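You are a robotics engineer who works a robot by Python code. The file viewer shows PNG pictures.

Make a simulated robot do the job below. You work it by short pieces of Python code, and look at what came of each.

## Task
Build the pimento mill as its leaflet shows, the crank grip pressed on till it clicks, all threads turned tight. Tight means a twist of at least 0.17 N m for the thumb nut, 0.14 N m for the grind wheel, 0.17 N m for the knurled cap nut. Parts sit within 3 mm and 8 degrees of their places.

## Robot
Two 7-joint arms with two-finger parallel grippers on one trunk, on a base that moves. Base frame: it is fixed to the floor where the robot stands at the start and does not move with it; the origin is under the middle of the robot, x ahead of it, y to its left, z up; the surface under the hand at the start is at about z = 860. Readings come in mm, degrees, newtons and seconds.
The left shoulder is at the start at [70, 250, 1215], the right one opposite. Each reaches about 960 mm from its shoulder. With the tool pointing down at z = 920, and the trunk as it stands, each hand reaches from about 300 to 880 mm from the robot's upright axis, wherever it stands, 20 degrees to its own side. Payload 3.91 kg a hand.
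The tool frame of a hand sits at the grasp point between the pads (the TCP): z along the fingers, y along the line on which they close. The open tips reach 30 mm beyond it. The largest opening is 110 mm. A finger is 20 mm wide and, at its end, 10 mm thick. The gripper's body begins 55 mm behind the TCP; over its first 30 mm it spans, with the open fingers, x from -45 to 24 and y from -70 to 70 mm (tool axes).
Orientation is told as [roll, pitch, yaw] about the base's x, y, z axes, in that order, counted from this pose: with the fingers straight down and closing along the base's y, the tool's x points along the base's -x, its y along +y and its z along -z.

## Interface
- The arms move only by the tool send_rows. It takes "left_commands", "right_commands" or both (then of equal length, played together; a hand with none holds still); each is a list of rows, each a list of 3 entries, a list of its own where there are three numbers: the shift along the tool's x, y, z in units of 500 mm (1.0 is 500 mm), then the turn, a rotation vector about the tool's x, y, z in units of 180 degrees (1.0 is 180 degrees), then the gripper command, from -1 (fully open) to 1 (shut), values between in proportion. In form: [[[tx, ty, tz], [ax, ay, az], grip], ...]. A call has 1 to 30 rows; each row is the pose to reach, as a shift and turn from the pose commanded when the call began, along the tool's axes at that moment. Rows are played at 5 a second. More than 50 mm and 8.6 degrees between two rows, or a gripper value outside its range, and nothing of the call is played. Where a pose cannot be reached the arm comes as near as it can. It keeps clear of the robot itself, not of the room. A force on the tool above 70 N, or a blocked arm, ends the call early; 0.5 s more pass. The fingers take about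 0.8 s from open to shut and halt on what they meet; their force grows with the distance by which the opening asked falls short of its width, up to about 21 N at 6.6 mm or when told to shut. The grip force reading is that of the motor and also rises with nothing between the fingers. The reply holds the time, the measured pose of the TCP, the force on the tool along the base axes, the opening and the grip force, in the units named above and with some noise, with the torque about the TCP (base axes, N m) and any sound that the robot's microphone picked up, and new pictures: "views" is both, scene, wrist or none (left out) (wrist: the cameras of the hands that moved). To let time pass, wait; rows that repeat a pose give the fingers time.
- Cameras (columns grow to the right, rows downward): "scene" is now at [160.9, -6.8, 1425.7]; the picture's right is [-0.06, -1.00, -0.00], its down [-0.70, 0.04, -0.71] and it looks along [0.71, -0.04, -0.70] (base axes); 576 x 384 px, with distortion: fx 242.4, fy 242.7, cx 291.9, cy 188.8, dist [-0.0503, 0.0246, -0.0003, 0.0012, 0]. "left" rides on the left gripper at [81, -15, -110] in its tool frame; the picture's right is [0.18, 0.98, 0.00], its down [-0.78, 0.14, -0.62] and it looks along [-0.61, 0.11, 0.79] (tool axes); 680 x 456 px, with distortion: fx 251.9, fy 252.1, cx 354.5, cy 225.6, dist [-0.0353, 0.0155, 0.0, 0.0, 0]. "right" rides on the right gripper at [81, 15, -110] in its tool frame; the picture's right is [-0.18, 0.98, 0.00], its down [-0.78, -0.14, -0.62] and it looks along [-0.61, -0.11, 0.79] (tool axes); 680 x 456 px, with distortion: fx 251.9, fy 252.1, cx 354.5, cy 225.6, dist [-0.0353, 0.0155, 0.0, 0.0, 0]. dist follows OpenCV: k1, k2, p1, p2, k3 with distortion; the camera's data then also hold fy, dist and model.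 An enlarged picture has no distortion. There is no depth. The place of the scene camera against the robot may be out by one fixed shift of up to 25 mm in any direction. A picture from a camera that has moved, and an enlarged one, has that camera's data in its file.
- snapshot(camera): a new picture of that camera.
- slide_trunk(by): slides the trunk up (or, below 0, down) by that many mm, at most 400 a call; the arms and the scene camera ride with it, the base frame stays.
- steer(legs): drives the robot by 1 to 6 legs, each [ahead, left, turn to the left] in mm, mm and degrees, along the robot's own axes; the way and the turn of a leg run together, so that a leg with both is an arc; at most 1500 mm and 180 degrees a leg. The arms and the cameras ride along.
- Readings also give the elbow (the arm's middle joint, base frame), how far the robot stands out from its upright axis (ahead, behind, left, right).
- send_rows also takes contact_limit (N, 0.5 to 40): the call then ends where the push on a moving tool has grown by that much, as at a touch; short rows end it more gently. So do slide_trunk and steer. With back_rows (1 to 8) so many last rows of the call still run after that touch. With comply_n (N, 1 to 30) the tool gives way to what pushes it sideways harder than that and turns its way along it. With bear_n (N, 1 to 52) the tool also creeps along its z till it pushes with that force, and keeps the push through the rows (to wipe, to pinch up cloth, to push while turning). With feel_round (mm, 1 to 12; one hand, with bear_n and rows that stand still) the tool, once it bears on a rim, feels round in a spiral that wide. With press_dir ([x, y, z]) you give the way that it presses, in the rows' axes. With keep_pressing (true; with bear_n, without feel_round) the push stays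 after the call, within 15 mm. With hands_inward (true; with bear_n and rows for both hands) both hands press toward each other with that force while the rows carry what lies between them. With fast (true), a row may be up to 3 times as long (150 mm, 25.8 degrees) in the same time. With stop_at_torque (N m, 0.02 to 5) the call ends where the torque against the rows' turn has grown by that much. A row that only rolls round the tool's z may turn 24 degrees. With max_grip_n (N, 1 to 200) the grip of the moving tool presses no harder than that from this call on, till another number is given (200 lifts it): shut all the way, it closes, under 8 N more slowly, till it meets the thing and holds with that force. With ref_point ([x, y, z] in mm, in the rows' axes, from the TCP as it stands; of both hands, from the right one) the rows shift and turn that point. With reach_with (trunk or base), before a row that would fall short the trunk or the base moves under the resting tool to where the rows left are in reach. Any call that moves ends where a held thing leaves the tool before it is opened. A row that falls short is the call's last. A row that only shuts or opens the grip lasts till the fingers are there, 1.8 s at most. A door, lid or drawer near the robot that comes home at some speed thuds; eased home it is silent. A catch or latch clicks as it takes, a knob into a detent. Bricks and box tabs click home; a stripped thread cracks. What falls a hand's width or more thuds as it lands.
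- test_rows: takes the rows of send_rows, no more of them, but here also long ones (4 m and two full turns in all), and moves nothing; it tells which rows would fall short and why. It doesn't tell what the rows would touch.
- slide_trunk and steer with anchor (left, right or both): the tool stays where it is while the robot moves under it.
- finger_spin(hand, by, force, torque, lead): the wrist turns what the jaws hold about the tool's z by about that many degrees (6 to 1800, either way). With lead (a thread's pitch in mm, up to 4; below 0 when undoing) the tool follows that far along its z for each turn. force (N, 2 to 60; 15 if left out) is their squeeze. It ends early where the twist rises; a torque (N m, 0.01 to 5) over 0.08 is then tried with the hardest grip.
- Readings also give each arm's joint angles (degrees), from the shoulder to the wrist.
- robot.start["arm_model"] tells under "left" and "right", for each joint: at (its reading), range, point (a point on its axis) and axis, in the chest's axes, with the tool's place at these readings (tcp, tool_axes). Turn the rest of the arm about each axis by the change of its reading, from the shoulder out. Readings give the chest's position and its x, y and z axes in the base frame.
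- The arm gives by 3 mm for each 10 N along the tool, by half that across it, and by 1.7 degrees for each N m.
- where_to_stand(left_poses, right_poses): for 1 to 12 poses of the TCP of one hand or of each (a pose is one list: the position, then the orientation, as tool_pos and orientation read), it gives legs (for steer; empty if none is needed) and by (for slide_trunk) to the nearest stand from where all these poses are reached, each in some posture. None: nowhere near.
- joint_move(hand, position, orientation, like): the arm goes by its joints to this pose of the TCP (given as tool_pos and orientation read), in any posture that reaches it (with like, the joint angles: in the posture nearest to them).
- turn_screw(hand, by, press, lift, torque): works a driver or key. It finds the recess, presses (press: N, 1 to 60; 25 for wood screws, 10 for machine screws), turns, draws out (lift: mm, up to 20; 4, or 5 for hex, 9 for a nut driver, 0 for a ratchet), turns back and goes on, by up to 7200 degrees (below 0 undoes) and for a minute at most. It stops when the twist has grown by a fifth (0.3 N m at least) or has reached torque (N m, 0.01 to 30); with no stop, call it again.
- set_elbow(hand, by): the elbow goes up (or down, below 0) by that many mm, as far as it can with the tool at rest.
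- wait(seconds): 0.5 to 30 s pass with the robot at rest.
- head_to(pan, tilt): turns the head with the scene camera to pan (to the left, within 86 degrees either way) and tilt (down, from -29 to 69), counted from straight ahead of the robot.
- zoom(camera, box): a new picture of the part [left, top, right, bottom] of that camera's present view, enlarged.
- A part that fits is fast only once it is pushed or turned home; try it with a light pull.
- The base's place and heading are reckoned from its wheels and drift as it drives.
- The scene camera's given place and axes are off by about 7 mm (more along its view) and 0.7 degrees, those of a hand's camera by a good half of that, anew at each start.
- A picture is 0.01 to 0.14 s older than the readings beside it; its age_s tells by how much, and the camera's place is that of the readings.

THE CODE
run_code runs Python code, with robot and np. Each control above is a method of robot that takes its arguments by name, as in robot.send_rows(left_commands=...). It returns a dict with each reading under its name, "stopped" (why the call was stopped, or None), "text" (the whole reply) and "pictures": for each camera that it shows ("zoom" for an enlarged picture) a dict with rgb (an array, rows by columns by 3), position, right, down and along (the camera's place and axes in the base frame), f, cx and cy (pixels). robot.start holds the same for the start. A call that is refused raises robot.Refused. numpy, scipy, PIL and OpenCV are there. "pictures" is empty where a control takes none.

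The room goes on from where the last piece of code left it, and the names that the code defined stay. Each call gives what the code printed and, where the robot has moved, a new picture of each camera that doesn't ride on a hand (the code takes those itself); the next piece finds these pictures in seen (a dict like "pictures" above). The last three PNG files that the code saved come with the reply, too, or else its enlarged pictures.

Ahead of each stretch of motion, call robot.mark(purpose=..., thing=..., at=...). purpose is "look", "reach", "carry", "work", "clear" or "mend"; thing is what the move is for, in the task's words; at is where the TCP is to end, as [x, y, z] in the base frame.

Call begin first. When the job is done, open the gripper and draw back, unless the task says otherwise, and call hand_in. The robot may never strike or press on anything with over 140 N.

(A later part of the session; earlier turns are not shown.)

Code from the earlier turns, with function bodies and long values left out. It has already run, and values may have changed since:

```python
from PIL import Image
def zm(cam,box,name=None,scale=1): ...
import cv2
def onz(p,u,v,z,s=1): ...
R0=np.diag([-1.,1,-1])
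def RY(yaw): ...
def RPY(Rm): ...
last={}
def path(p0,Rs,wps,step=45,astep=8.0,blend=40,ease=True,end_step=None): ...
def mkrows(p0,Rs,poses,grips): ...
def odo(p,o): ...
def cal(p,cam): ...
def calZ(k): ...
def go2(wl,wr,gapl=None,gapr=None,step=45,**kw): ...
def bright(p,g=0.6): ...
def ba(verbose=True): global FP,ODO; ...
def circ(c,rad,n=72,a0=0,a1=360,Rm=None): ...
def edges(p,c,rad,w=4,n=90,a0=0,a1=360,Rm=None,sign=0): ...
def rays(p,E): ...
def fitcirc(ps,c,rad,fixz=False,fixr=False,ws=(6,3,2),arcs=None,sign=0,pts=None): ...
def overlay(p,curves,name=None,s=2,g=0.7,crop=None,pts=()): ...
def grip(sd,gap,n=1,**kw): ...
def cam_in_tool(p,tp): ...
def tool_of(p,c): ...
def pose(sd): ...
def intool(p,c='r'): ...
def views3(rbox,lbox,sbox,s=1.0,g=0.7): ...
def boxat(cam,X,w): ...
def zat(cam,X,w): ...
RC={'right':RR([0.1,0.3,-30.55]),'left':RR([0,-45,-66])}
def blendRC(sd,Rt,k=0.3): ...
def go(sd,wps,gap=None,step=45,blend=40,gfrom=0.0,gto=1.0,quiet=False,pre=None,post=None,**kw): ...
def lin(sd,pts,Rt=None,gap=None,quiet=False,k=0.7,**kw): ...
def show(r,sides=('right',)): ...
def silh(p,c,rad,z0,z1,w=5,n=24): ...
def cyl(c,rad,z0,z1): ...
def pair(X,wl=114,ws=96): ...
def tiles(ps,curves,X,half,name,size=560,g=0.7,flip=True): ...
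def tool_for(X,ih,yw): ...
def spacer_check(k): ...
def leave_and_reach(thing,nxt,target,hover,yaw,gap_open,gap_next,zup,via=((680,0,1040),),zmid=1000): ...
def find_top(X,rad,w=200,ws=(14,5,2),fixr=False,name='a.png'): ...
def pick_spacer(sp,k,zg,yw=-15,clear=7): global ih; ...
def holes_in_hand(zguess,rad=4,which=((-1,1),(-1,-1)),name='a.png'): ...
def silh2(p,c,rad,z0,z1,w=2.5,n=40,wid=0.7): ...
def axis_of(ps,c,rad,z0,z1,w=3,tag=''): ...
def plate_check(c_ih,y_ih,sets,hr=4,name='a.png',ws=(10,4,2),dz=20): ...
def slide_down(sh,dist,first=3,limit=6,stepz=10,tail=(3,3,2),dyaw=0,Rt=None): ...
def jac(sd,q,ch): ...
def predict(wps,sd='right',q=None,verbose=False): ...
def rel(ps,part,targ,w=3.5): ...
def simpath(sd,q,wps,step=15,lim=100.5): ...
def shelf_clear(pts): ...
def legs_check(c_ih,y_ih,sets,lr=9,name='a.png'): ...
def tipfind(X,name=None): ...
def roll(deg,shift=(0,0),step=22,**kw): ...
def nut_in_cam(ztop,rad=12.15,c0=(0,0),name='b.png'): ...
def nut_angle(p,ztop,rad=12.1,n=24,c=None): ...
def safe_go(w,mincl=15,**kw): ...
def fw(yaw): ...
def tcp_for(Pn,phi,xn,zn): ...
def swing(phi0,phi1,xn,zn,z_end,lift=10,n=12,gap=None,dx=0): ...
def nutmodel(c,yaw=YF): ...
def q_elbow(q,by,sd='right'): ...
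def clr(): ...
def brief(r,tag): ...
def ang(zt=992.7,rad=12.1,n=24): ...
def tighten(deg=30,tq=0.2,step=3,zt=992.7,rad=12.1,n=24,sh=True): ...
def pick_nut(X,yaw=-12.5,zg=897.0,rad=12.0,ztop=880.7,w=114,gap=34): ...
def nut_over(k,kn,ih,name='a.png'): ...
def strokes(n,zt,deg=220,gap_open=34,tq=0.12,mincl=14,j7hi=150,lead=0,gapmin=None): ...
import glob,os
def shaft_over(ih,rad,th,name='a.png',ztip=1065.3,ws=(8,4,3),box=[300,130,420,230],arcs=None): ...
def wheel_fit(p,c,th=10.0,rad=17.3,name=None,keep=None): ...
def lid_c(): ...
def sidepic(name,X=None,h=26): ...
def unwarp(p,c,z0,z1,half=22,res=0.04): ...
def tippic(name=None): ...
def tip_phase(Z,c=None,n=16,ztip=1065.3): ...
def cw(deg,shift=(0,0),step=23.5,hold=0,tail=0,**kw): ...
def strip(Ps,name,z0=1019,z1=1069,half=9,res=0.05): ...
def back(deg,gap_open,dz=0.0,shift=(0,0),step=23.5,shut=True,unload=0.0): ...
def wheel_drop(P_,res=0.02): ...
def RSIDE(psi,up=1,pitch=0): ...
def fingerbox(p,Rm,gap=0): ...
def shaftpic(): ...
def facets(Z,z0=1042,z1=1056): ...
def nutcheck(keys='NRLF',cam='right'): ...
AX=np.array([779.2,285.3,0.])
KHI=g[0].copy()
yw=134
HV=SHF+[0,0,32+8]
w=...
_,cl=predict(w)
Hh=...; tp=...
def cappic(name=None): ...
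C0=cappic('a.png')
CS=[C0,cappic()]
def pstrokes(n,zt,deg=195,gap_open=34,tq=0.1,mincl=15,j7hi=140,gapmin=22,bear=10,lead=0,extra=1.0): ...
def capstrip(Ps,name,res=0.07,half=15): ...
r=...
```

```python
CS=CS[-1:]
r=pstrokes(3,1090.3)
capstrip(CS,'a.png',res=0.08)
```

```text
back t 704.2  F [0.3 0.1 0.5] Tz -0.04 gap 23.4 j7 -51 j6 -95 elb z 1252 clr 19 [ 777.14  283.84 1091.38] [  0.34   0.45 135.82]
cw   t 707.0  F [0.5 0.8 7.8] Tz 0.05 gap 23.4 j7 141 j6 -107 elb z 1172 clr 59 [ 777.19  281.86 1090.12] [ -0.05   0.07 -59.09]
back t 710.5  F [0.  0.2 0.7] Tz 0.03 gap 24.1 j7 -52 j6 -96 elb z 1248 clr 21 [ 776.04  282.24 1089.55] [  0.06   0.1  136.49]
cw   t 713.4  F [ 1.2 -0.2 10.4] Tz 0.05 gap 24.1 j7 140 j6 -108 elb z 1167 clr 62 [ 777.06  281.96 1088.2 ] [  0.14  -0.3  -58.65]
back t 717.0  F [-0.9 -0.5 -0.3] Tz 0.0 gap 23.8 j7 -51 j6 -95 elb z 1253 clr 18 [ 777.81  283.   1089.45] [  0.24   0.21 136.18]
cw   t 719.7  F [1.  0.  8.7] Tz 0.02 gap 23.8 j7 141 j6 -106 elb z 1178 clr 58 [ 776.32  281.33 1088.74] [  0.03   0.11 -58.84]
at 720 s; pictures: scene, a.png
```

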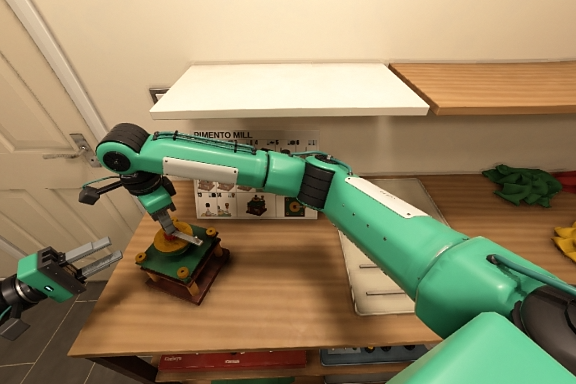

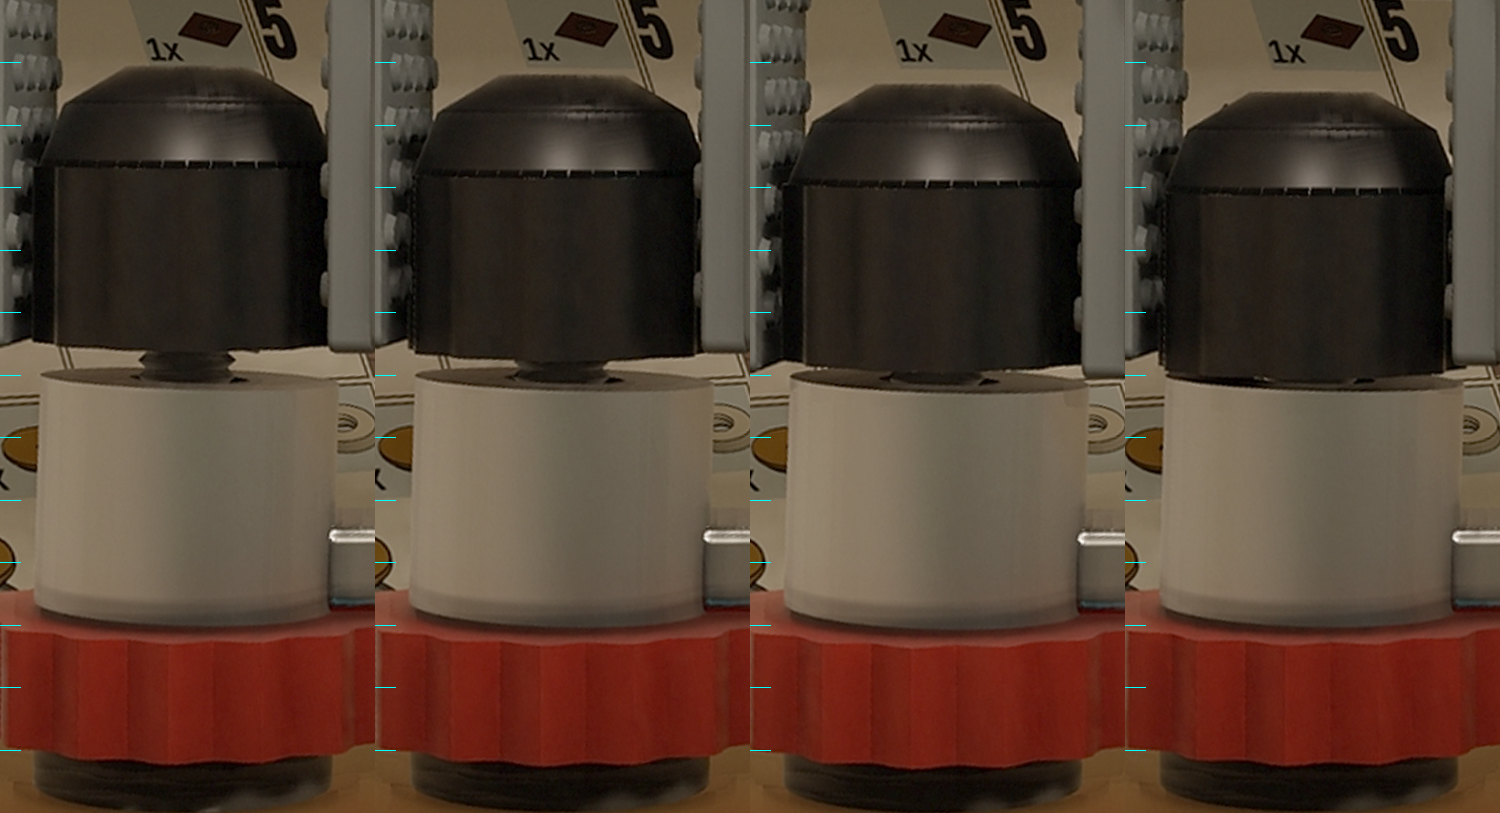

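```python
def RCAMUP(psi,pitch):
    c_,s_=np.cos(np.radians(pitch)),np.sin(np.radians(pitch)); z=fw(psi)*c_-np.array([0,0,s_]); x=fw(psi)*s_+np.array([0,0,c_]); return np.stack([x,np.cross(z,x),z],1)
l,A=lid_c(); print('lid',l); nutcheck()
S=cal(zat('scene',AX+[-20,-35,1045],80),'scene'); pl,Rl=pose('left')
Lz=cal(zat('left',AX+[0,0,1045]-30*fw(56),220),'left'); print('left: hub',silh2(Lz,AX,12,1046,1053,6))
AX=np.array([777.0,282.8,0]); SHF=AX+[0,0,1065.3]
tiles([S],[np.array([AX+[0,0,1043.5]+d*fw(a) for d in range(20,95,5)]) for a in(238,230,222)]+[circ(AX+[0,0,1024],46)],AX+[-20,-35,1045],70,'a.png',size=700)
for psi in (-95,-88,-80):
    Rm=RCAMUP(psi,10); G=AX+[0,0,1037]-23*Rm[:,2]
    w=[(G-75*fw(psi)+[0,0,8],Rm),(G,None)]
    o=simpath('left',last['left_joint angles'],w); ps=path(pl,RC['left'],w,step=45)
    t=robot.test_rows(left_commands=mkrows(pl,RC['left'],ps,[0.0]*len(ps)))['text']
    print(psi,np.round(o[-1][0]),'elbow',np.round(o[-1][1][2][3]),len(ps),t[:300].replace('\n',' | '))
```

```text
lid (array([ 776.19,  281.69, 1024.  ]), np.float64(46.03321295869971), 0.066, 75)
N [-1.9 -1.7  0. ] 12.12
R [-1.6 -2.   0. ] 12.09
L [-1.5 -1.3  0. ] 12.14
F [-1.3 -1.3  0. ] 12.1
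left: hub (np.float64(-2.492251032066975), array([0.75, 0.66, 0.  ]), np.float64(10.406367189375919))
-95 [ 62.  30. -75.  70. 149. -72.  86.] elbow [ 450.  614. 1128.] 16 every row is in reach
-88 [ 61.  34. -74.  76. 149. -62.  87.] elbow [ 430.  631. 1126.] 16 every row is in reach
-80 [ 60.  37. -75.  83. 149. -51.  89.] elbow [ 409.  647. 1126.] 15 every row is in reach
at 720 s; pictures: scene, a.png
```

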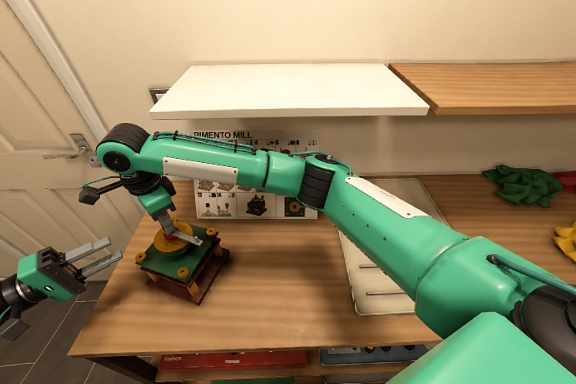

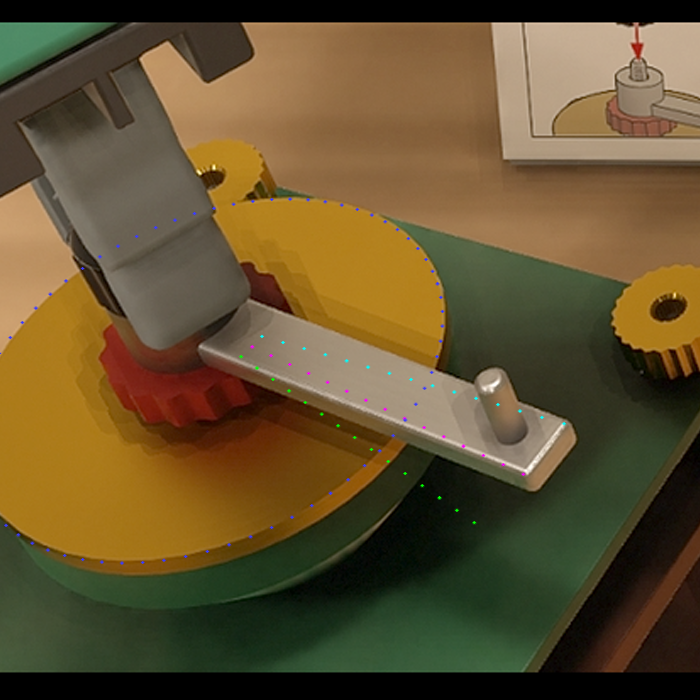

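```python
F=np.array(last['right_ft_force']); tp,tR=pose('right'); y=RPY(tR)[2]
r=back(108-y,35,dz=np.clip(0.8*(tp[2]-1089)-1,-4,2),shift=np.clip(0.15*F[:2],-1,1),unload=max(0,0.3*F[2]),shut=False); brief(r,'back')
PSI=-88; RL=RCAMUP(PSI,10); G=AX+[0,0,1037.3]-23*RL[:,2]
robot.mark(purpose='reach',thing='red grind wheel (hold it, so that the shaft stands still)',at=[float(v) for v in G])
r=go('left',[(G-85*fw(PSI)+[0,0,18],RL),(G-42*fw(PSI)+[0,0,7],None)],gap=50,blend=25,step=30)
pl,Rl=pose('left')
Lz=cal(zat('left',AX+[0,0,1035],200),'left'); l=fitcirc([Lz],AX+[0,0,1024],46,fixz=False,fixr=True,ws=(16,8,4,3)); print('lid',l)
cv_=[circ(*l[:2]),circ(l[0]+[0,0,13.5],17.3),fingerbox(pl,Rl,50)]
overlay(Lz,cv_,'a.png',s=1.4,g=0.6)
S=cal(zat('scene',AX+[0,20,1040],90),'scene'); tiles([S],[fingerbox(pl,Rl,50),circ(AX+[0,0,1024],46)],AX+[0,25,1040],70,'b.png',size=700)
```

```text
back t 722.5  F [-1.   0.4  0.4] Tz 0.0 gap 34.8 j7 -23 j6 -96 elb z 1245 clr 22 [ 778.95  282.97 1088.27] [  0.33   0.18 107.93]
t 726.5 stopped: 
  left [ 775.4  344.9 1048.8] F [ 0.  -0.4 -0.2] T [ 0.03  0.03 -0.01] gap 49.9 0.0 q [ 56  35 -64  76 143 -69  91] elb [ 411  636 1108]
  >> stops so far: 1
   rows 15 true [ 776.45  346.41 1048.72] [ 0.98 79.97 93.  ] err [ 1.71 -1.    0.43]
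lid (array([ 778.6 ,  281.79, 1021.48]), np.float64(46.0), 0.113, 66)
at 727 s; pictures: scene, a.png, b.png
```

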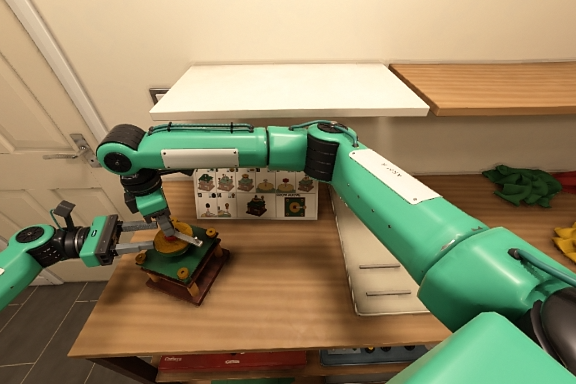

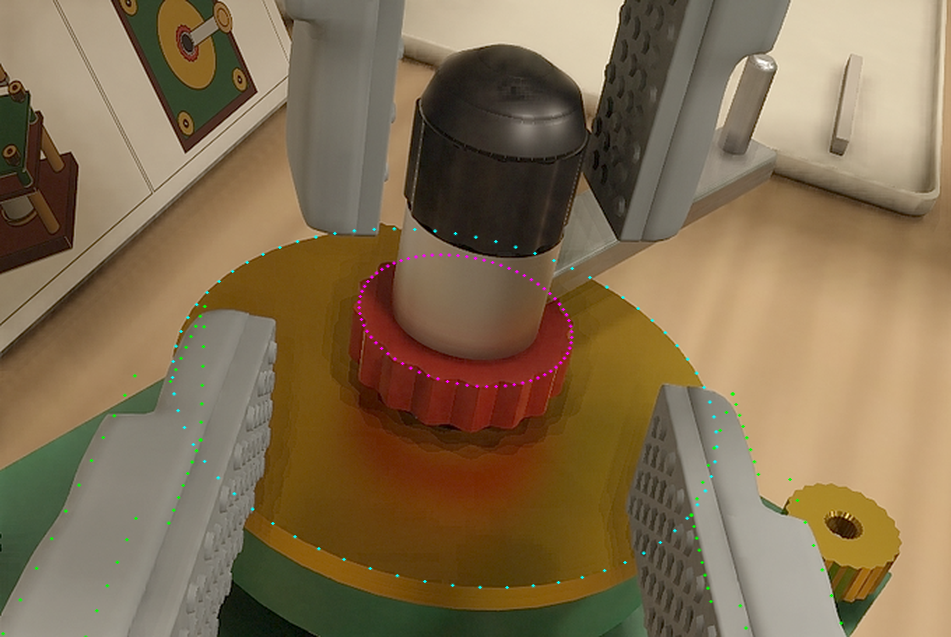

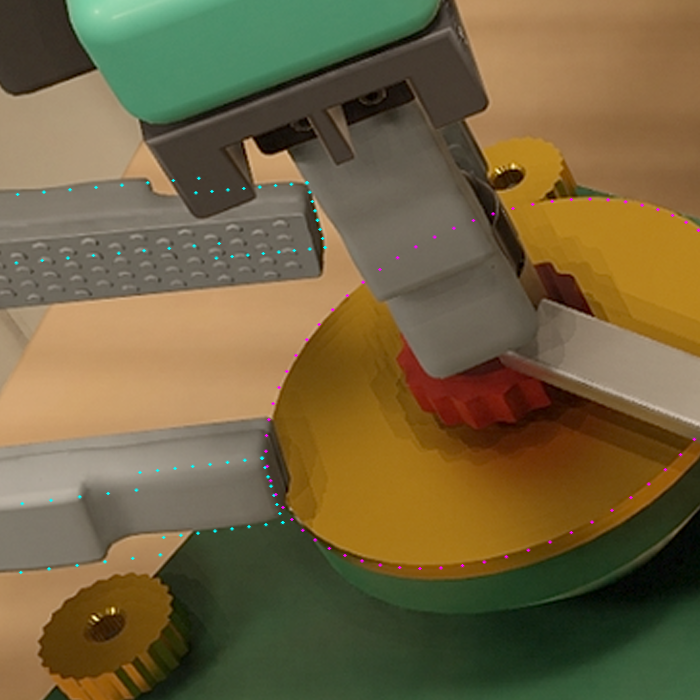

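```python
G=l[0]+[0,0,13.5]-23*RL[:,2]
r=lin('left',[pl+(G-pl)*u for u in (0.15,0.35,0.55,0.72,0.85,0.95,1.0)],Rt=RL,contact_limit=3)
pl,Rl=pose('left'); Lz=cal(zat('left',AX+[0,0,1035],200),'left'); l2=fitcirc([Lz],l[0],46,fixz=False,fixr=True,ws=(16,8,4,3)); print('lid',l2,'wheel mid in tool',Rl.T@(l2[0]+[0,0,8.7]-pl))
if not r['stopped']: r=grip('left',None)
Lz=cal(zat('left',AX+[0,0,1035],170),'left'); overlay(Lz,[],'a.png',s=1.2,g=0.6)
Z=cal(zat('right',AX+[0,0,1040],150),'right'); overlay(Z,[],'b.png',s=1.2,g=0.6)
```

```text
t 728.8 stopped: 
  left [ 778.   302.6 1039.7] F [0.6 0.9 0.3] T [0.   0.   0.03] gap 49.9 0.0 q [ 55  32 -65  77 140 -65  92] elb [ 420  616 1100]
  >> stops so far: 1
   true [ 778.03  303.98 1039.19] [ 1.3  79.94 93.18]
lid (array([ 780.91,  284.38, 1023.89]), np.float64(46.0), 0.324, 28) wheel mid in tool [-3.05 -2.25 20.53]
t 729.8 stopped: 
  left [ 777.9  303.  1039.5] F [ 0.   0.2 -0.2] T [ 0.   -0.02  0.04] gap 34.8 20.9 q [ 55  32 -64  77 140 -65  92] elb [ 420  616 1100]
  >> stops so far: 1
at 730 s; pictures: scene, a.png, b.png
```

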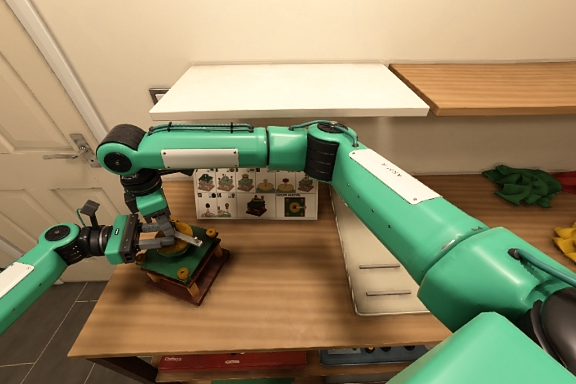

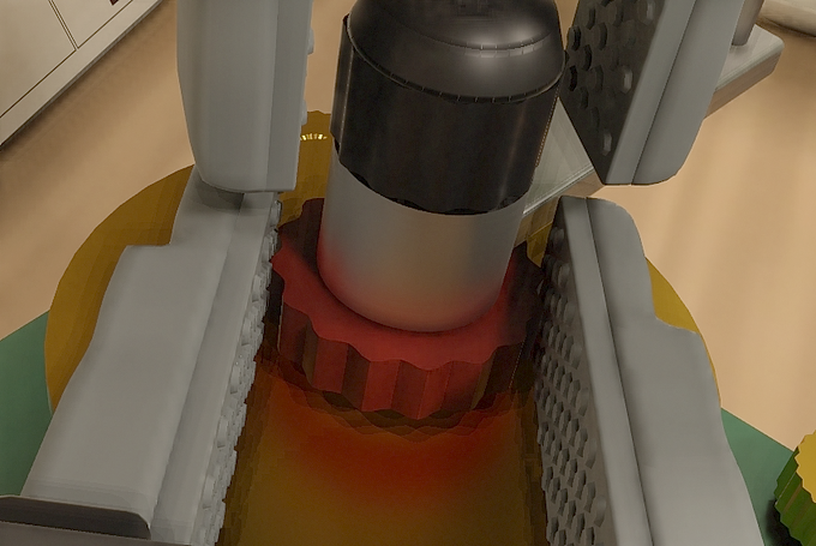

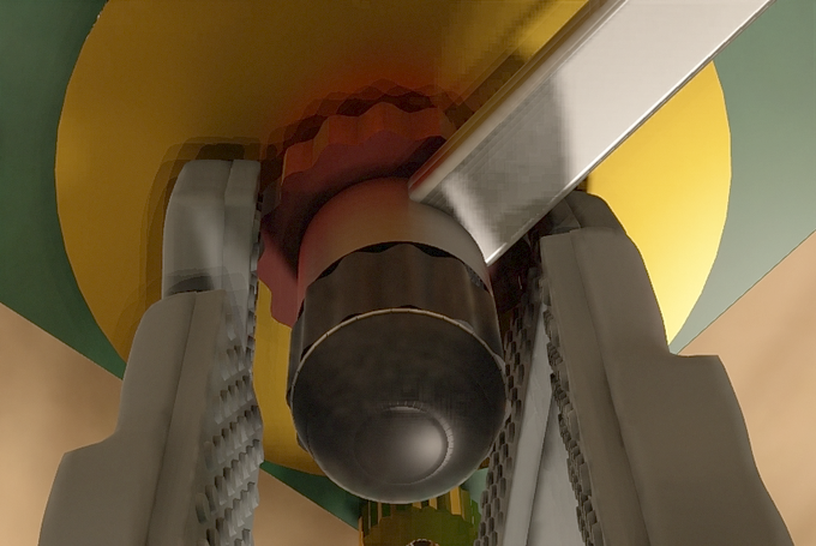

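```python
robot.mark(purpose='work',thing='knurled cap nut',at=[777,283,1088])
r=grip('right',None); F=np.array(r['right_ft_force'])
rows=[[[0,0,0],[0,0,a/180],1.0] for a in np.arange(10,121,10.)]; print(robot.test_rows(right_commands=rows)['text'][:200])
r=cw(120,shift=np.clip(0.12*F[:2],-1,1),step=10,stop_at_torque=0.09); brief(r,'cw'); show(r,('left',))
def capside(name):
    Lz=cal(zat('left',AX+[0,0,1048],110),'left'); overlay(Lz,[],name,s=1.1,g=0.55); return Lz
K0=capside('a.png')
```

```text
t 730.4 stopped: 
  right [ 777.8  282.3 1085.6] F [-0.5 -0.2  0.5] T [-0.02 -0.03 -0.01] gap 24.1 20.9 q [ 83  11 -82  82  82 -96 -23] elb [ 719  -84 1245]
  >> stops so far: 1
every row is in reach
cw t 733.2  F [-0.9  0.9  0.5] Tz 0.06 gap 24.3 j7 96 j6 -100 elb z 1217 clr 41 [ 777.84  281.65 1087.7 ] [ -0.07   0.16 -11.9 ]
t 733.2 stopped: 
  left [ 777.7  302.8 1039.5] F [-0.2 -0.9  1.9] T [ 0.02  0.01 -0.01] gap 34.8 20.8 q [ 55  32 -64  77 140 -65  92] elb [ 421  616 1095]
  >> stops so far: 1
at 733 s; pictures: scene, a.png
```

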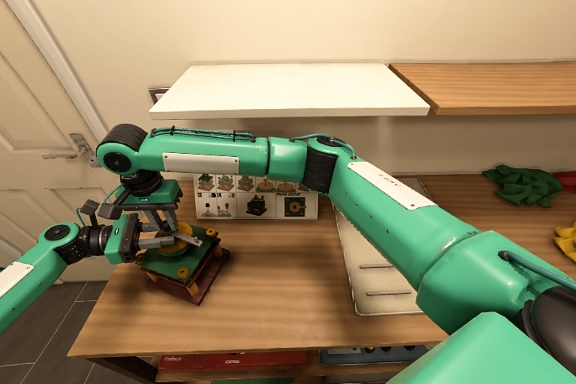

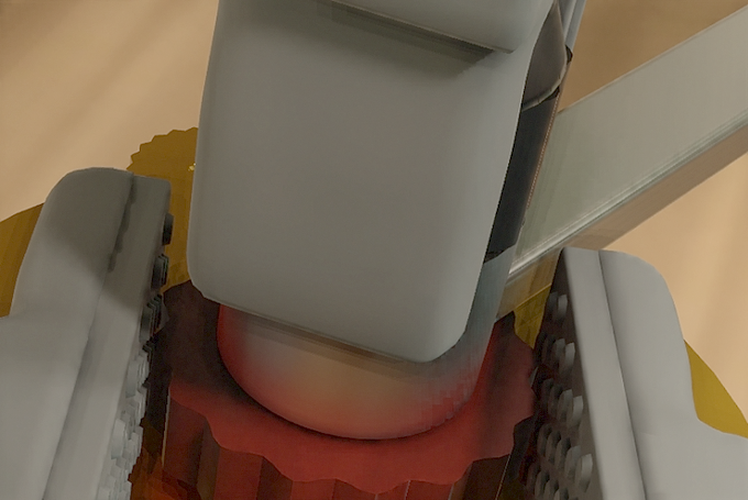

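```python
F=np.array(last['right_ft_force'])
r=back(105,34,dz=0.5,shift=np.clip(0.15*F[:2],-1,1)); brief(r,'back'); K1=capside('a.png')
def cap_angle():
    p=zm('right',[290,120,430,230]); return p
R1=cap_angle(); F=np.array(r['right_ft_force'])
r=cw(44,shift=np.clip(0.12*F[:2],-1,1),step=4,stop_at_torque=0.19); brief(r,'cw'); show(r,('left',))
K2=capside('b.png'); R2=cap_angle()
Image.fromarray(np.vstack([np.hstack([bright(K1,0.55),bright(K2,0.55)]),np.hstack([bright(R1,0.5),bright(R2,0.5)])])).save('a.png'); os.remove('b.png')
```

```text
back t 735.7  F [-0.6 -0.1  0.5] Tz -0.01 gap 23.2 j7 -8 j6 -96 elb z 1240 clr 23 [ 778.62  282.41 1088.33] [-0.03  0.27 93.22]
cw t 738.3  F [-1.2 -0.2 -0.3] Tz 0.03 gap 23.2 j7 36 j6 -98 elb z 1231 clr 28 [ 777.75  282.41 1087.71] [-0.02  0.28 48.87]
t 738.3 stopped: 
  left [ 777.   303.7 1038.9] F [1.8 0.6 1.4] T [ 0.05 -0.02  0.01] gap 34.8 20.8 q [ 55  32 -64  77 140 -65  92] elb [ 421  620 1099]
  >> stops so far: 1
at 738 s; pictures: scene, a.png
```

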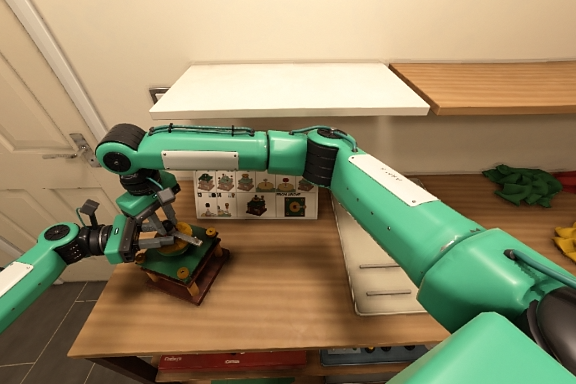

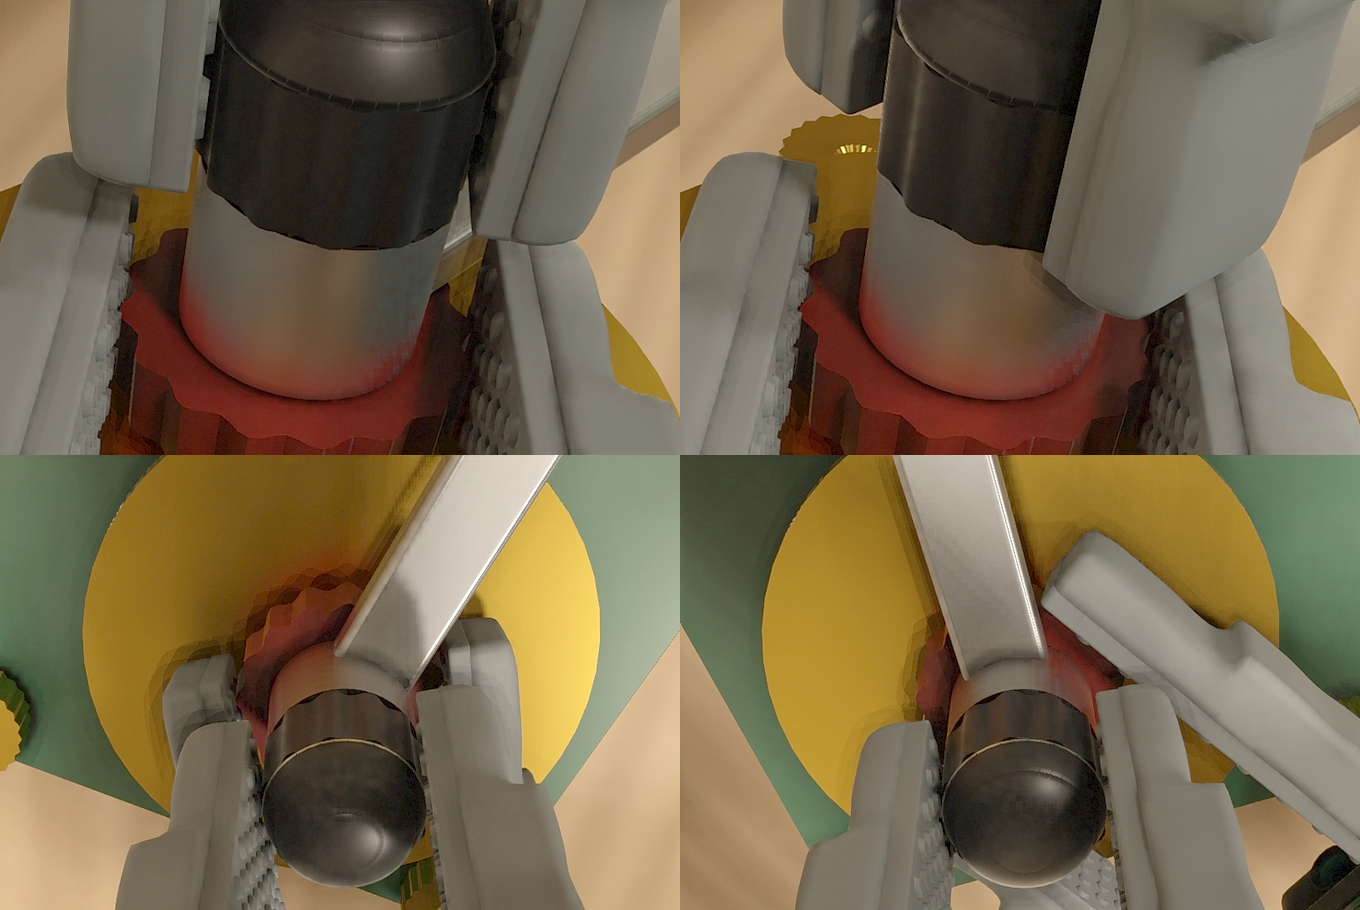

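```python
F=np.array(last['right_ft_force'])
r=cw(64,shift=np.clip(0.12*F[:2],-1,1),step=4,stop_at_torque=0.18); brief(r,'cw'); show(r,('left',))
K3=capside('b.png'); R3=cap_angle()
Image.fromarray(np.vstack([np.hstack([bright(K2,0.55),bright(K3,0.55)]),np.hstack([bright(R2,0.5),bright(R3,0.5)])])).save('a.png'); os.remove('b.png')
```

```text
cw t 741.9  F [-1.3  0.9 -0.3] Tz -0.01 gap 23.2 j7 100 j6 -100 elb z 1218 clr 40 [ 777.19  282.72 1087.53] [ -0.09  -0.07 -15.25]
t 741.9 stopped: 
  left [ 776.8  303.3 1038.9] F [ 0.8 -1.6  1.1] T [-0.01 -0.04 -0.02] gap 34.8 20.9 q [ 55  32 -64  77 140 -65  92] elb [ 421  620 1099]
  >> stops so far: 1
at 742 s; pictures: scene, a.png
```

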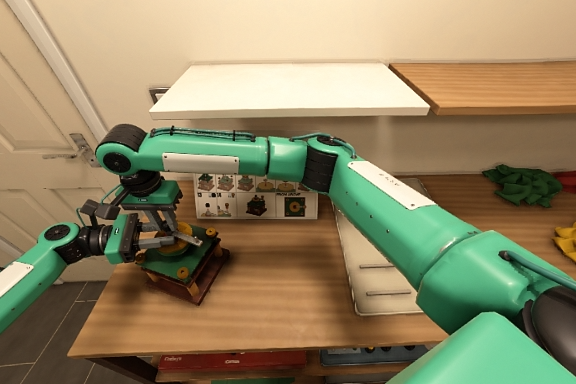

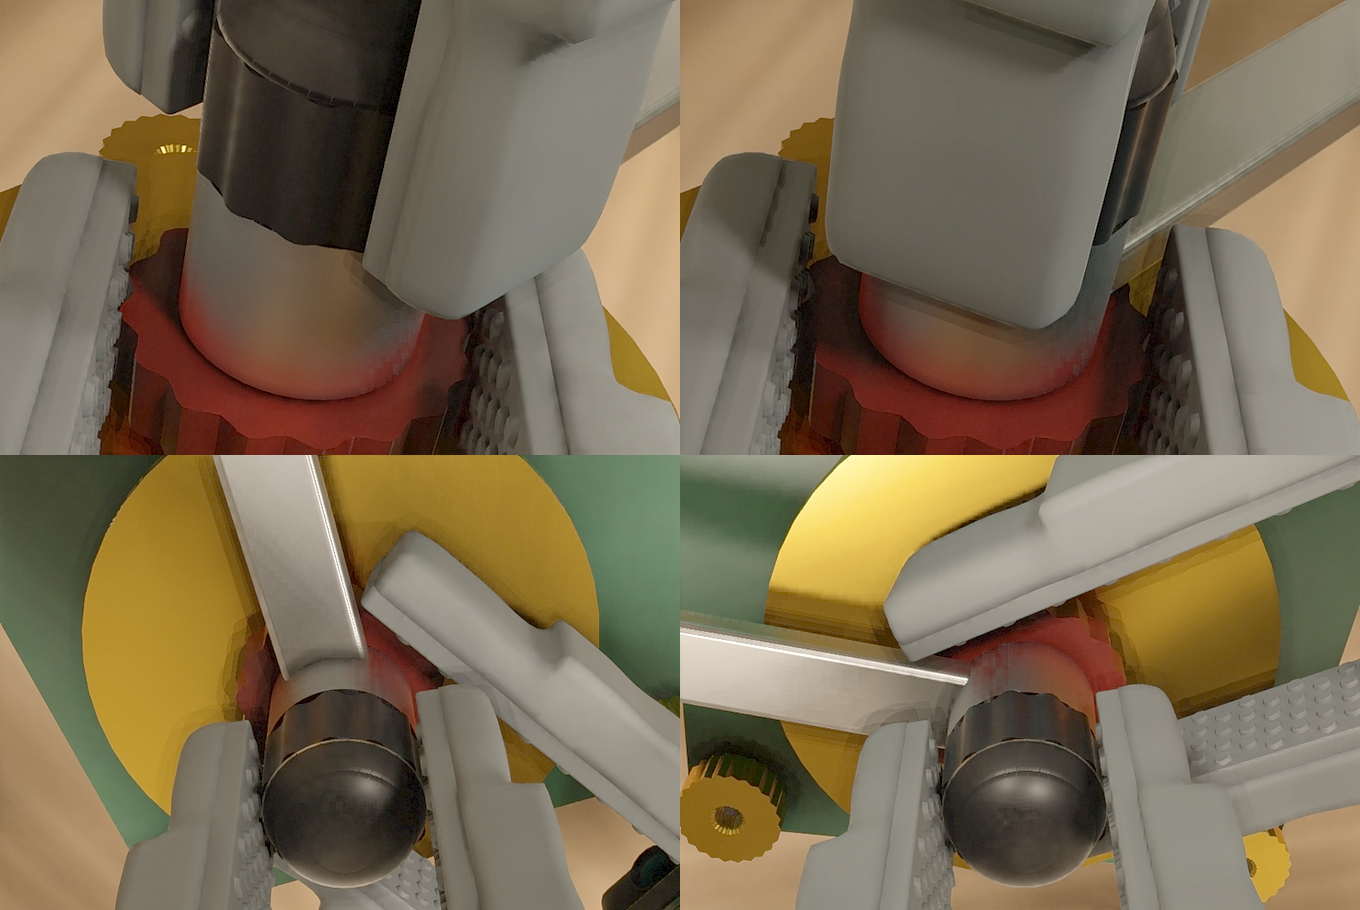

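```python
tot=1198
for i in range(3):
    F=np.array(last['right_ft_force']); z=pose('right')[0][2]
    r=back(120,34,dz=np.clip(0.6*(z-1087.3),-1,1),shift=np.clip(0.15*F[:2],-1,1)); brief(r,'back')
    if r['stopped'] or clr()<15: break
    F=np.array(r['right_ft_force']); y0=RPY(RC['right'])[2]
    r=cw(120,shift=np.clip(0.12*F[:2],-1,1),step=12 if i==0 else 8,stop_at_torque=0.1); brief(r,'cw'); show(r,('left',)); tot+=y0-RPY(RC['right'])[2]; print('total',tot)
    if r['stopped']: break
K4=capside('b.png'); R4=cap_angle()
Image.fromarray(np.vstack([np.hstack([bright(K3,0.55),bright(K4,0.55)]),np.hstack([bright(R3,0.5),bright(R4,0.5)])])).save('a.png'); os.remove('b.png')
```

```text
back t 744.6  F [-0.5  0.1 -0.6] Tz 0.0 gap 23.2 j7 -20 j6 -96 elb z 1248 clr 19 [ 777.01  283.87 1085.68] [  0.14   0.41 105.12]
cw t 747.0  F [1.8 1.9 0.3] Tz 0.0 gap 23.2 j7 100 j6 -100 elb z 1217 clr 41 [ 776.67  281.72 1087.44] [ -0.02  -0.1  -15.26]
t 747.0 stopped: 
  left [ 775.9  302.3 1038.4] F [-0.6 -1.6  1.4] T [-0.03 -0.14 -0.06] gap 34.8 20.6 q [ 56  33 -65  77 141 -64  92] elb [ 421  620 1099]
  >> stops so far: 1
total 1318.37880547232
back t 750.0  F [ 1.1 -1.4  0.1] Tz 0.0 gap 23.2 j7 -20 j6 -96 elb z 1248 clr 20 [ 777.58  283.81 1087.73] [  0.01   0.12 104.92]
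cw t 752.9 stopped in row 11 (right hand): the torque grew by the amoun F [ 0.2 -1.1 -0.3] Tz -0.09 gap 23.2 j7 61 j6 -98 elb z 1230 clr 32 [ 778.15  282.66 1087.42] [-0.01  0.13 23.45]
t 752.9 stopped: stopped in row 11 (right hand): the torque grew by the amount asked; the commanded pose is now the measured on
  left [ 777.3  303.2 1038.6] F [-1.  -0.7  0. ] T [0.   0.07 0.08] gap 34.8 20.8 q [ 55  33 -65  77 141 -64  92] elb [ 419  620 1102]
  >> stops so far: 1
total 1399.8444946883715
at 753 s; pictures: scene, a.png
```

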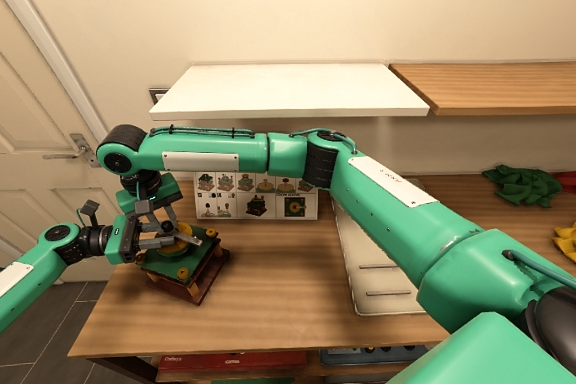

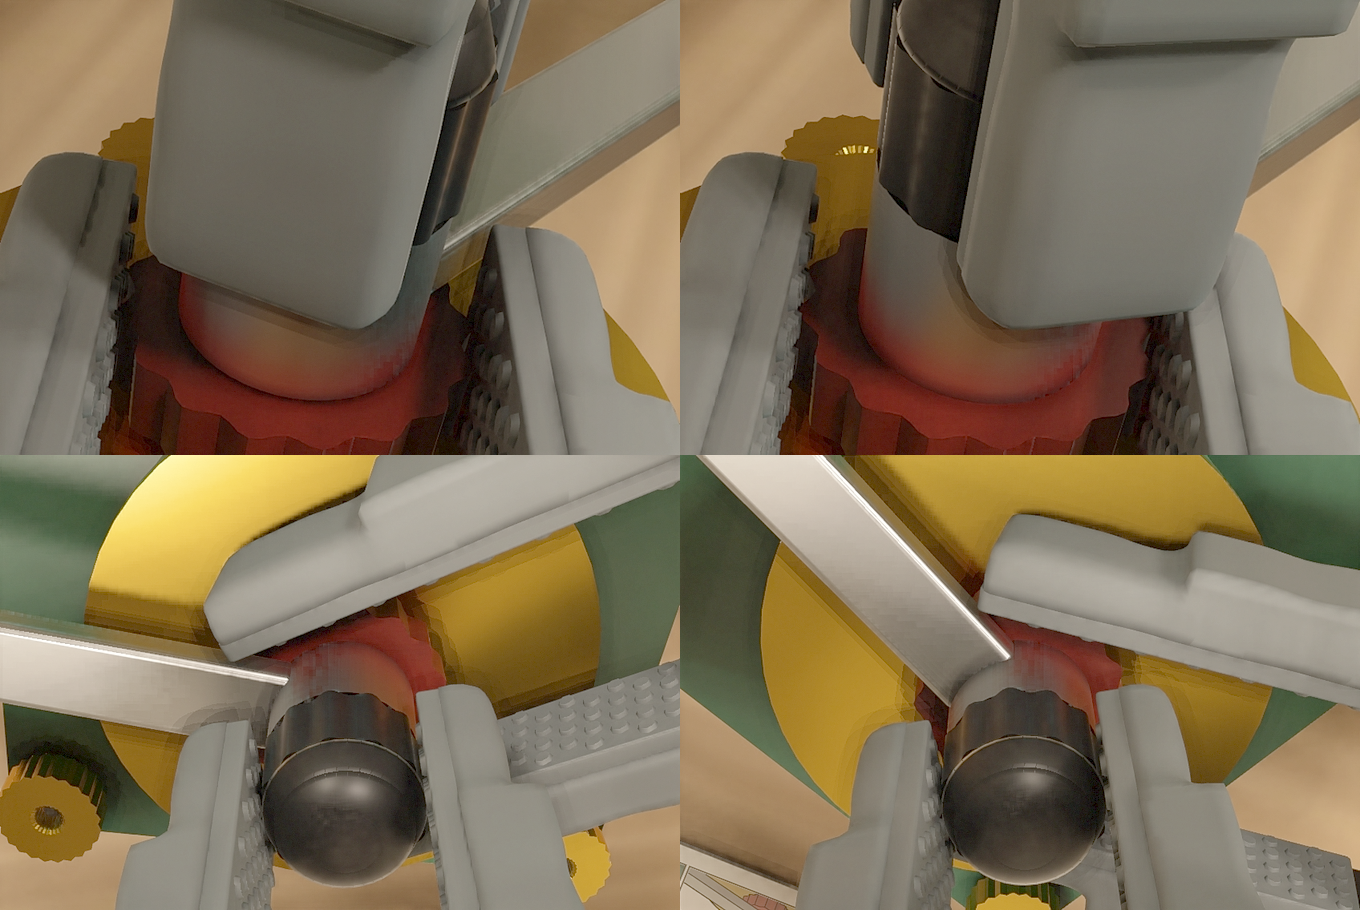

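```python
def capstep(deg,step=3):
    y0=RPY(pose('right')[1])[2]; F=np.array(last['right_ft_force'])
    r=cw(deg,shift=np.clip(0.1*F[:2],-0.5,0.5),step=step); brief(r,'cw'); Fl=np.array(r['left_ft_force']); rr=AX-np.array(r['left_tool_pos']); 
    print('    left twist about the shaft %.2f'%(r['left_ft_torque'][2]-np.cross(rr*1e-3,Fl)[2]),'Fl',Fl,'gap',r['left_finger_gap'],'turned %.1f'%(y0-RPY(RC['right'])[2]))
    ex=[l for l in r['text'].split('\n') if 'sound' in l or 'crack' in l or 'click' in l]
    if ex: print(ex)
    return r
r=capstep(12)
if r['right_ft_torque'][2]<0.16: r=capstep(6)
K5=capside('b.png'); R5=cap_angle()
Image.fromarray(np.vstack([np.hstack([bright(K4,0.55),bright(K5,0.55)]),np.hstack([bright(R4,0.5),bright(R5,0.5)])])).save('a.png'); os.remove('b.png')
```

```text
cw t 753.9  F [ 1.   0.2 -0.5] Tz 0.13 gap 23.2 j7 72 j6 -99 elb z 1222 clr 34 [ 777.18  281.68 1086.68] [ 0.06  0.08 11.89]
    left twist about the shaft -0.14 Fl [-1.5  0.6 -0.1] gap 34.8 turned 11.6
cw t 754.6  F [-0.5 -1.  -0.5] Tz 0.15 gap 23.2 j7 78 j6 -99 elb z 1222 clr 36 [ 778.64  283.07 1086.72] [0.  0.2 5.9]
    left twist about the shaft -0.14 Fl [-0.3  1.2  0. ] gap 34.8 turned 6.0
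at 755 s; pictures: scene, a.png
```

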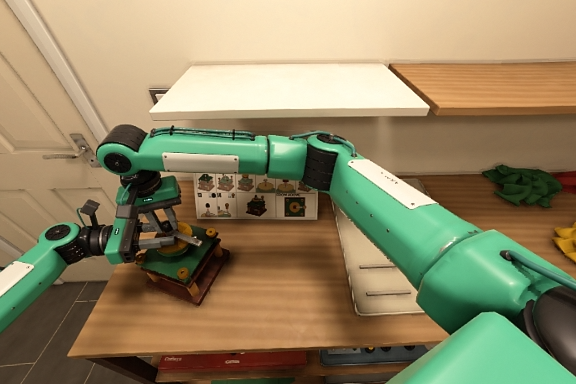

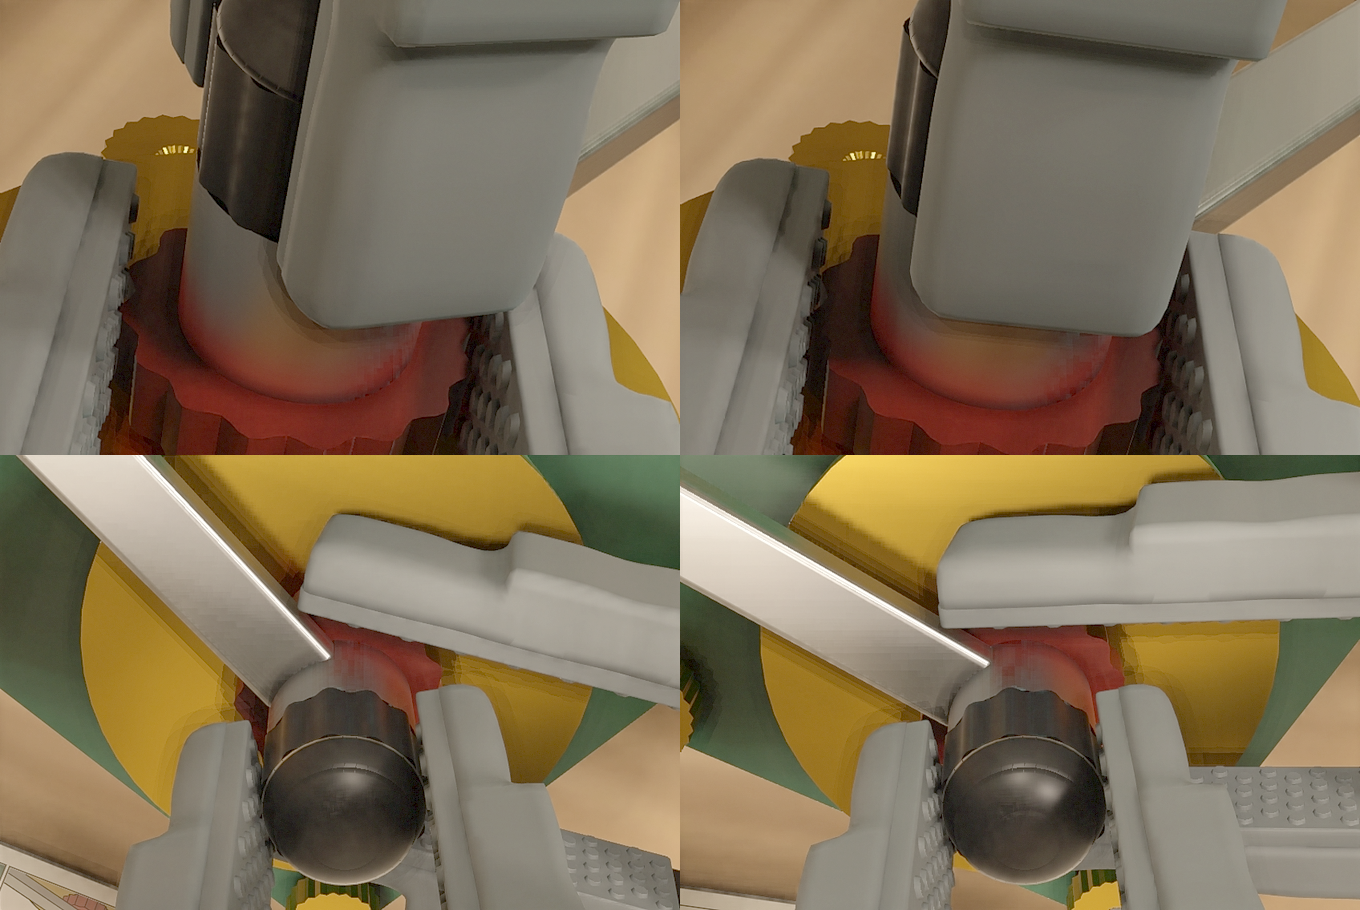

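```python
def capstep(deg,step=3):
    y0=RPY(pose('right')[1])[2]; F=np.array(last['right_ft_force'])
    r=cw(deg,shift=np.clip(0.1*F[:2],-0.5,0.5),step=step,tail=2); brief(r,'cw'); Fl=np.array(r['left_ft_force']); rr=AX-np.array(r['left_tool_pos']); tl=r['left_ft_torque'][2]-np.cross(rr*1e-3,Fl)[2]
    print('    left twist about the shaft %.2f'%tl,'Fl',Fl,'gap',r['left_finger_gap'],'turned %.1f'%(y0-RPY(RC['right'])[2]))
    ex=[l for l in r['text'].split('\n') if 'sound' in l or 'crack' in l or 'click' in l]
    if ex: print(ex)
    return (r['right_ft_torque'][2]-tl)/2
t1=capstep(6)
if 0.14<t1<0.195: t2=capstep(5)
K6=capside('b.png'); R6=cap_angle()
Image.fromarray(np.vstack([np.hstack([bright(K5,0.55),bright(K6,0.55)]),np.hstack([bright(R5,0.5),bright(R6,0.5)])])).save('a.png'); os.remove('b.png')
```

```text
cw t 755.5  F [-0.7  1.  -0.4] Tz 0.14 gap 23.2 j7 84 j6 -100 elb z 1219 clr 37 [ 777.46  281.78 1086.54] [ 0.19  0.15 -0.2 ]
    left twist about the shaft -0.16 Fl [-0.4 -0.9 -0.4] gap 34.8 turned 6.1
cw t 756.4  F [ 0.3 -0.8 -0.4] Tz 0.17 gap 23.2 j7 90 j6 -99 elb z 1223 clr 36 [ 777.15  283.09 1085.95] [-0.06  0.19 -5.16]
    left twist about the shaft -0.14 Fl [-0.3  0.   0.9] gap 34.8 turned 5.0
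at 756 s; pictures: scene, a.png
```

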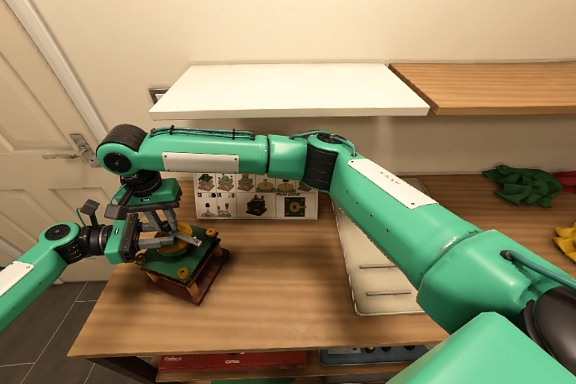

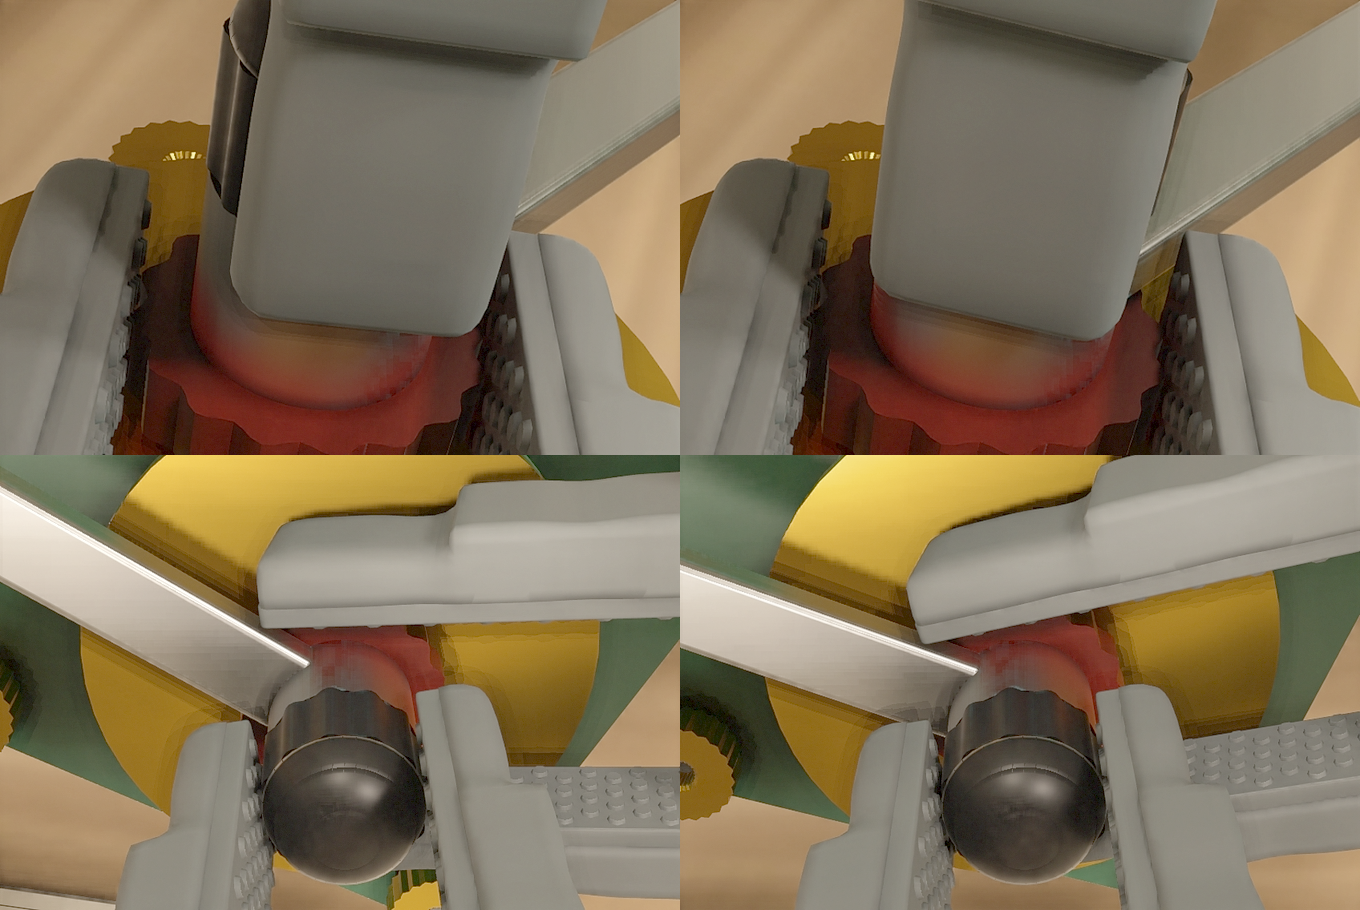

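```python
t3=capstep(10,step=3.4)
if t3>0.1: t4=capstep(10,step=3.4)
K7=capside('b.png'); R7=cap_angle()
Image.fromarray(np.vstack([np.hstack([bright(K6,0.55),bright(K7,0.55)]),np.hstack([bright(R6,0.5),bright(R7,0.5)])])).save('a.png'); os.remove('b.png')
```

```text
cw t 757.5  F [-0.2  0.8 -0.6] Tz 0.2 gap 23.2 j7 99 j6 -100 elb z 1216 clr 39 [ 776.9   282.36 1085.8 ] [  0.19   0.18 -14.86]
    left twist about the shaft -0.24 Fl [-0.5 -0.7 -0.1] gap 34.8 turned 9.7
cw t 758.9  F [ 0.1  0.3 -0.9] Tz 0.2 gap 23.2 j7 109 j6 -100 elb z 1215 clr 41 [ 777.6   281.65 1087.22] [  0.07   0.26 -25.22]
    left twist about the shaft -0.19 Fl [-0.4 -0.1  0. ] gap 34.8 turned 10.4
at 759 s; pictures: scene, a.png
```

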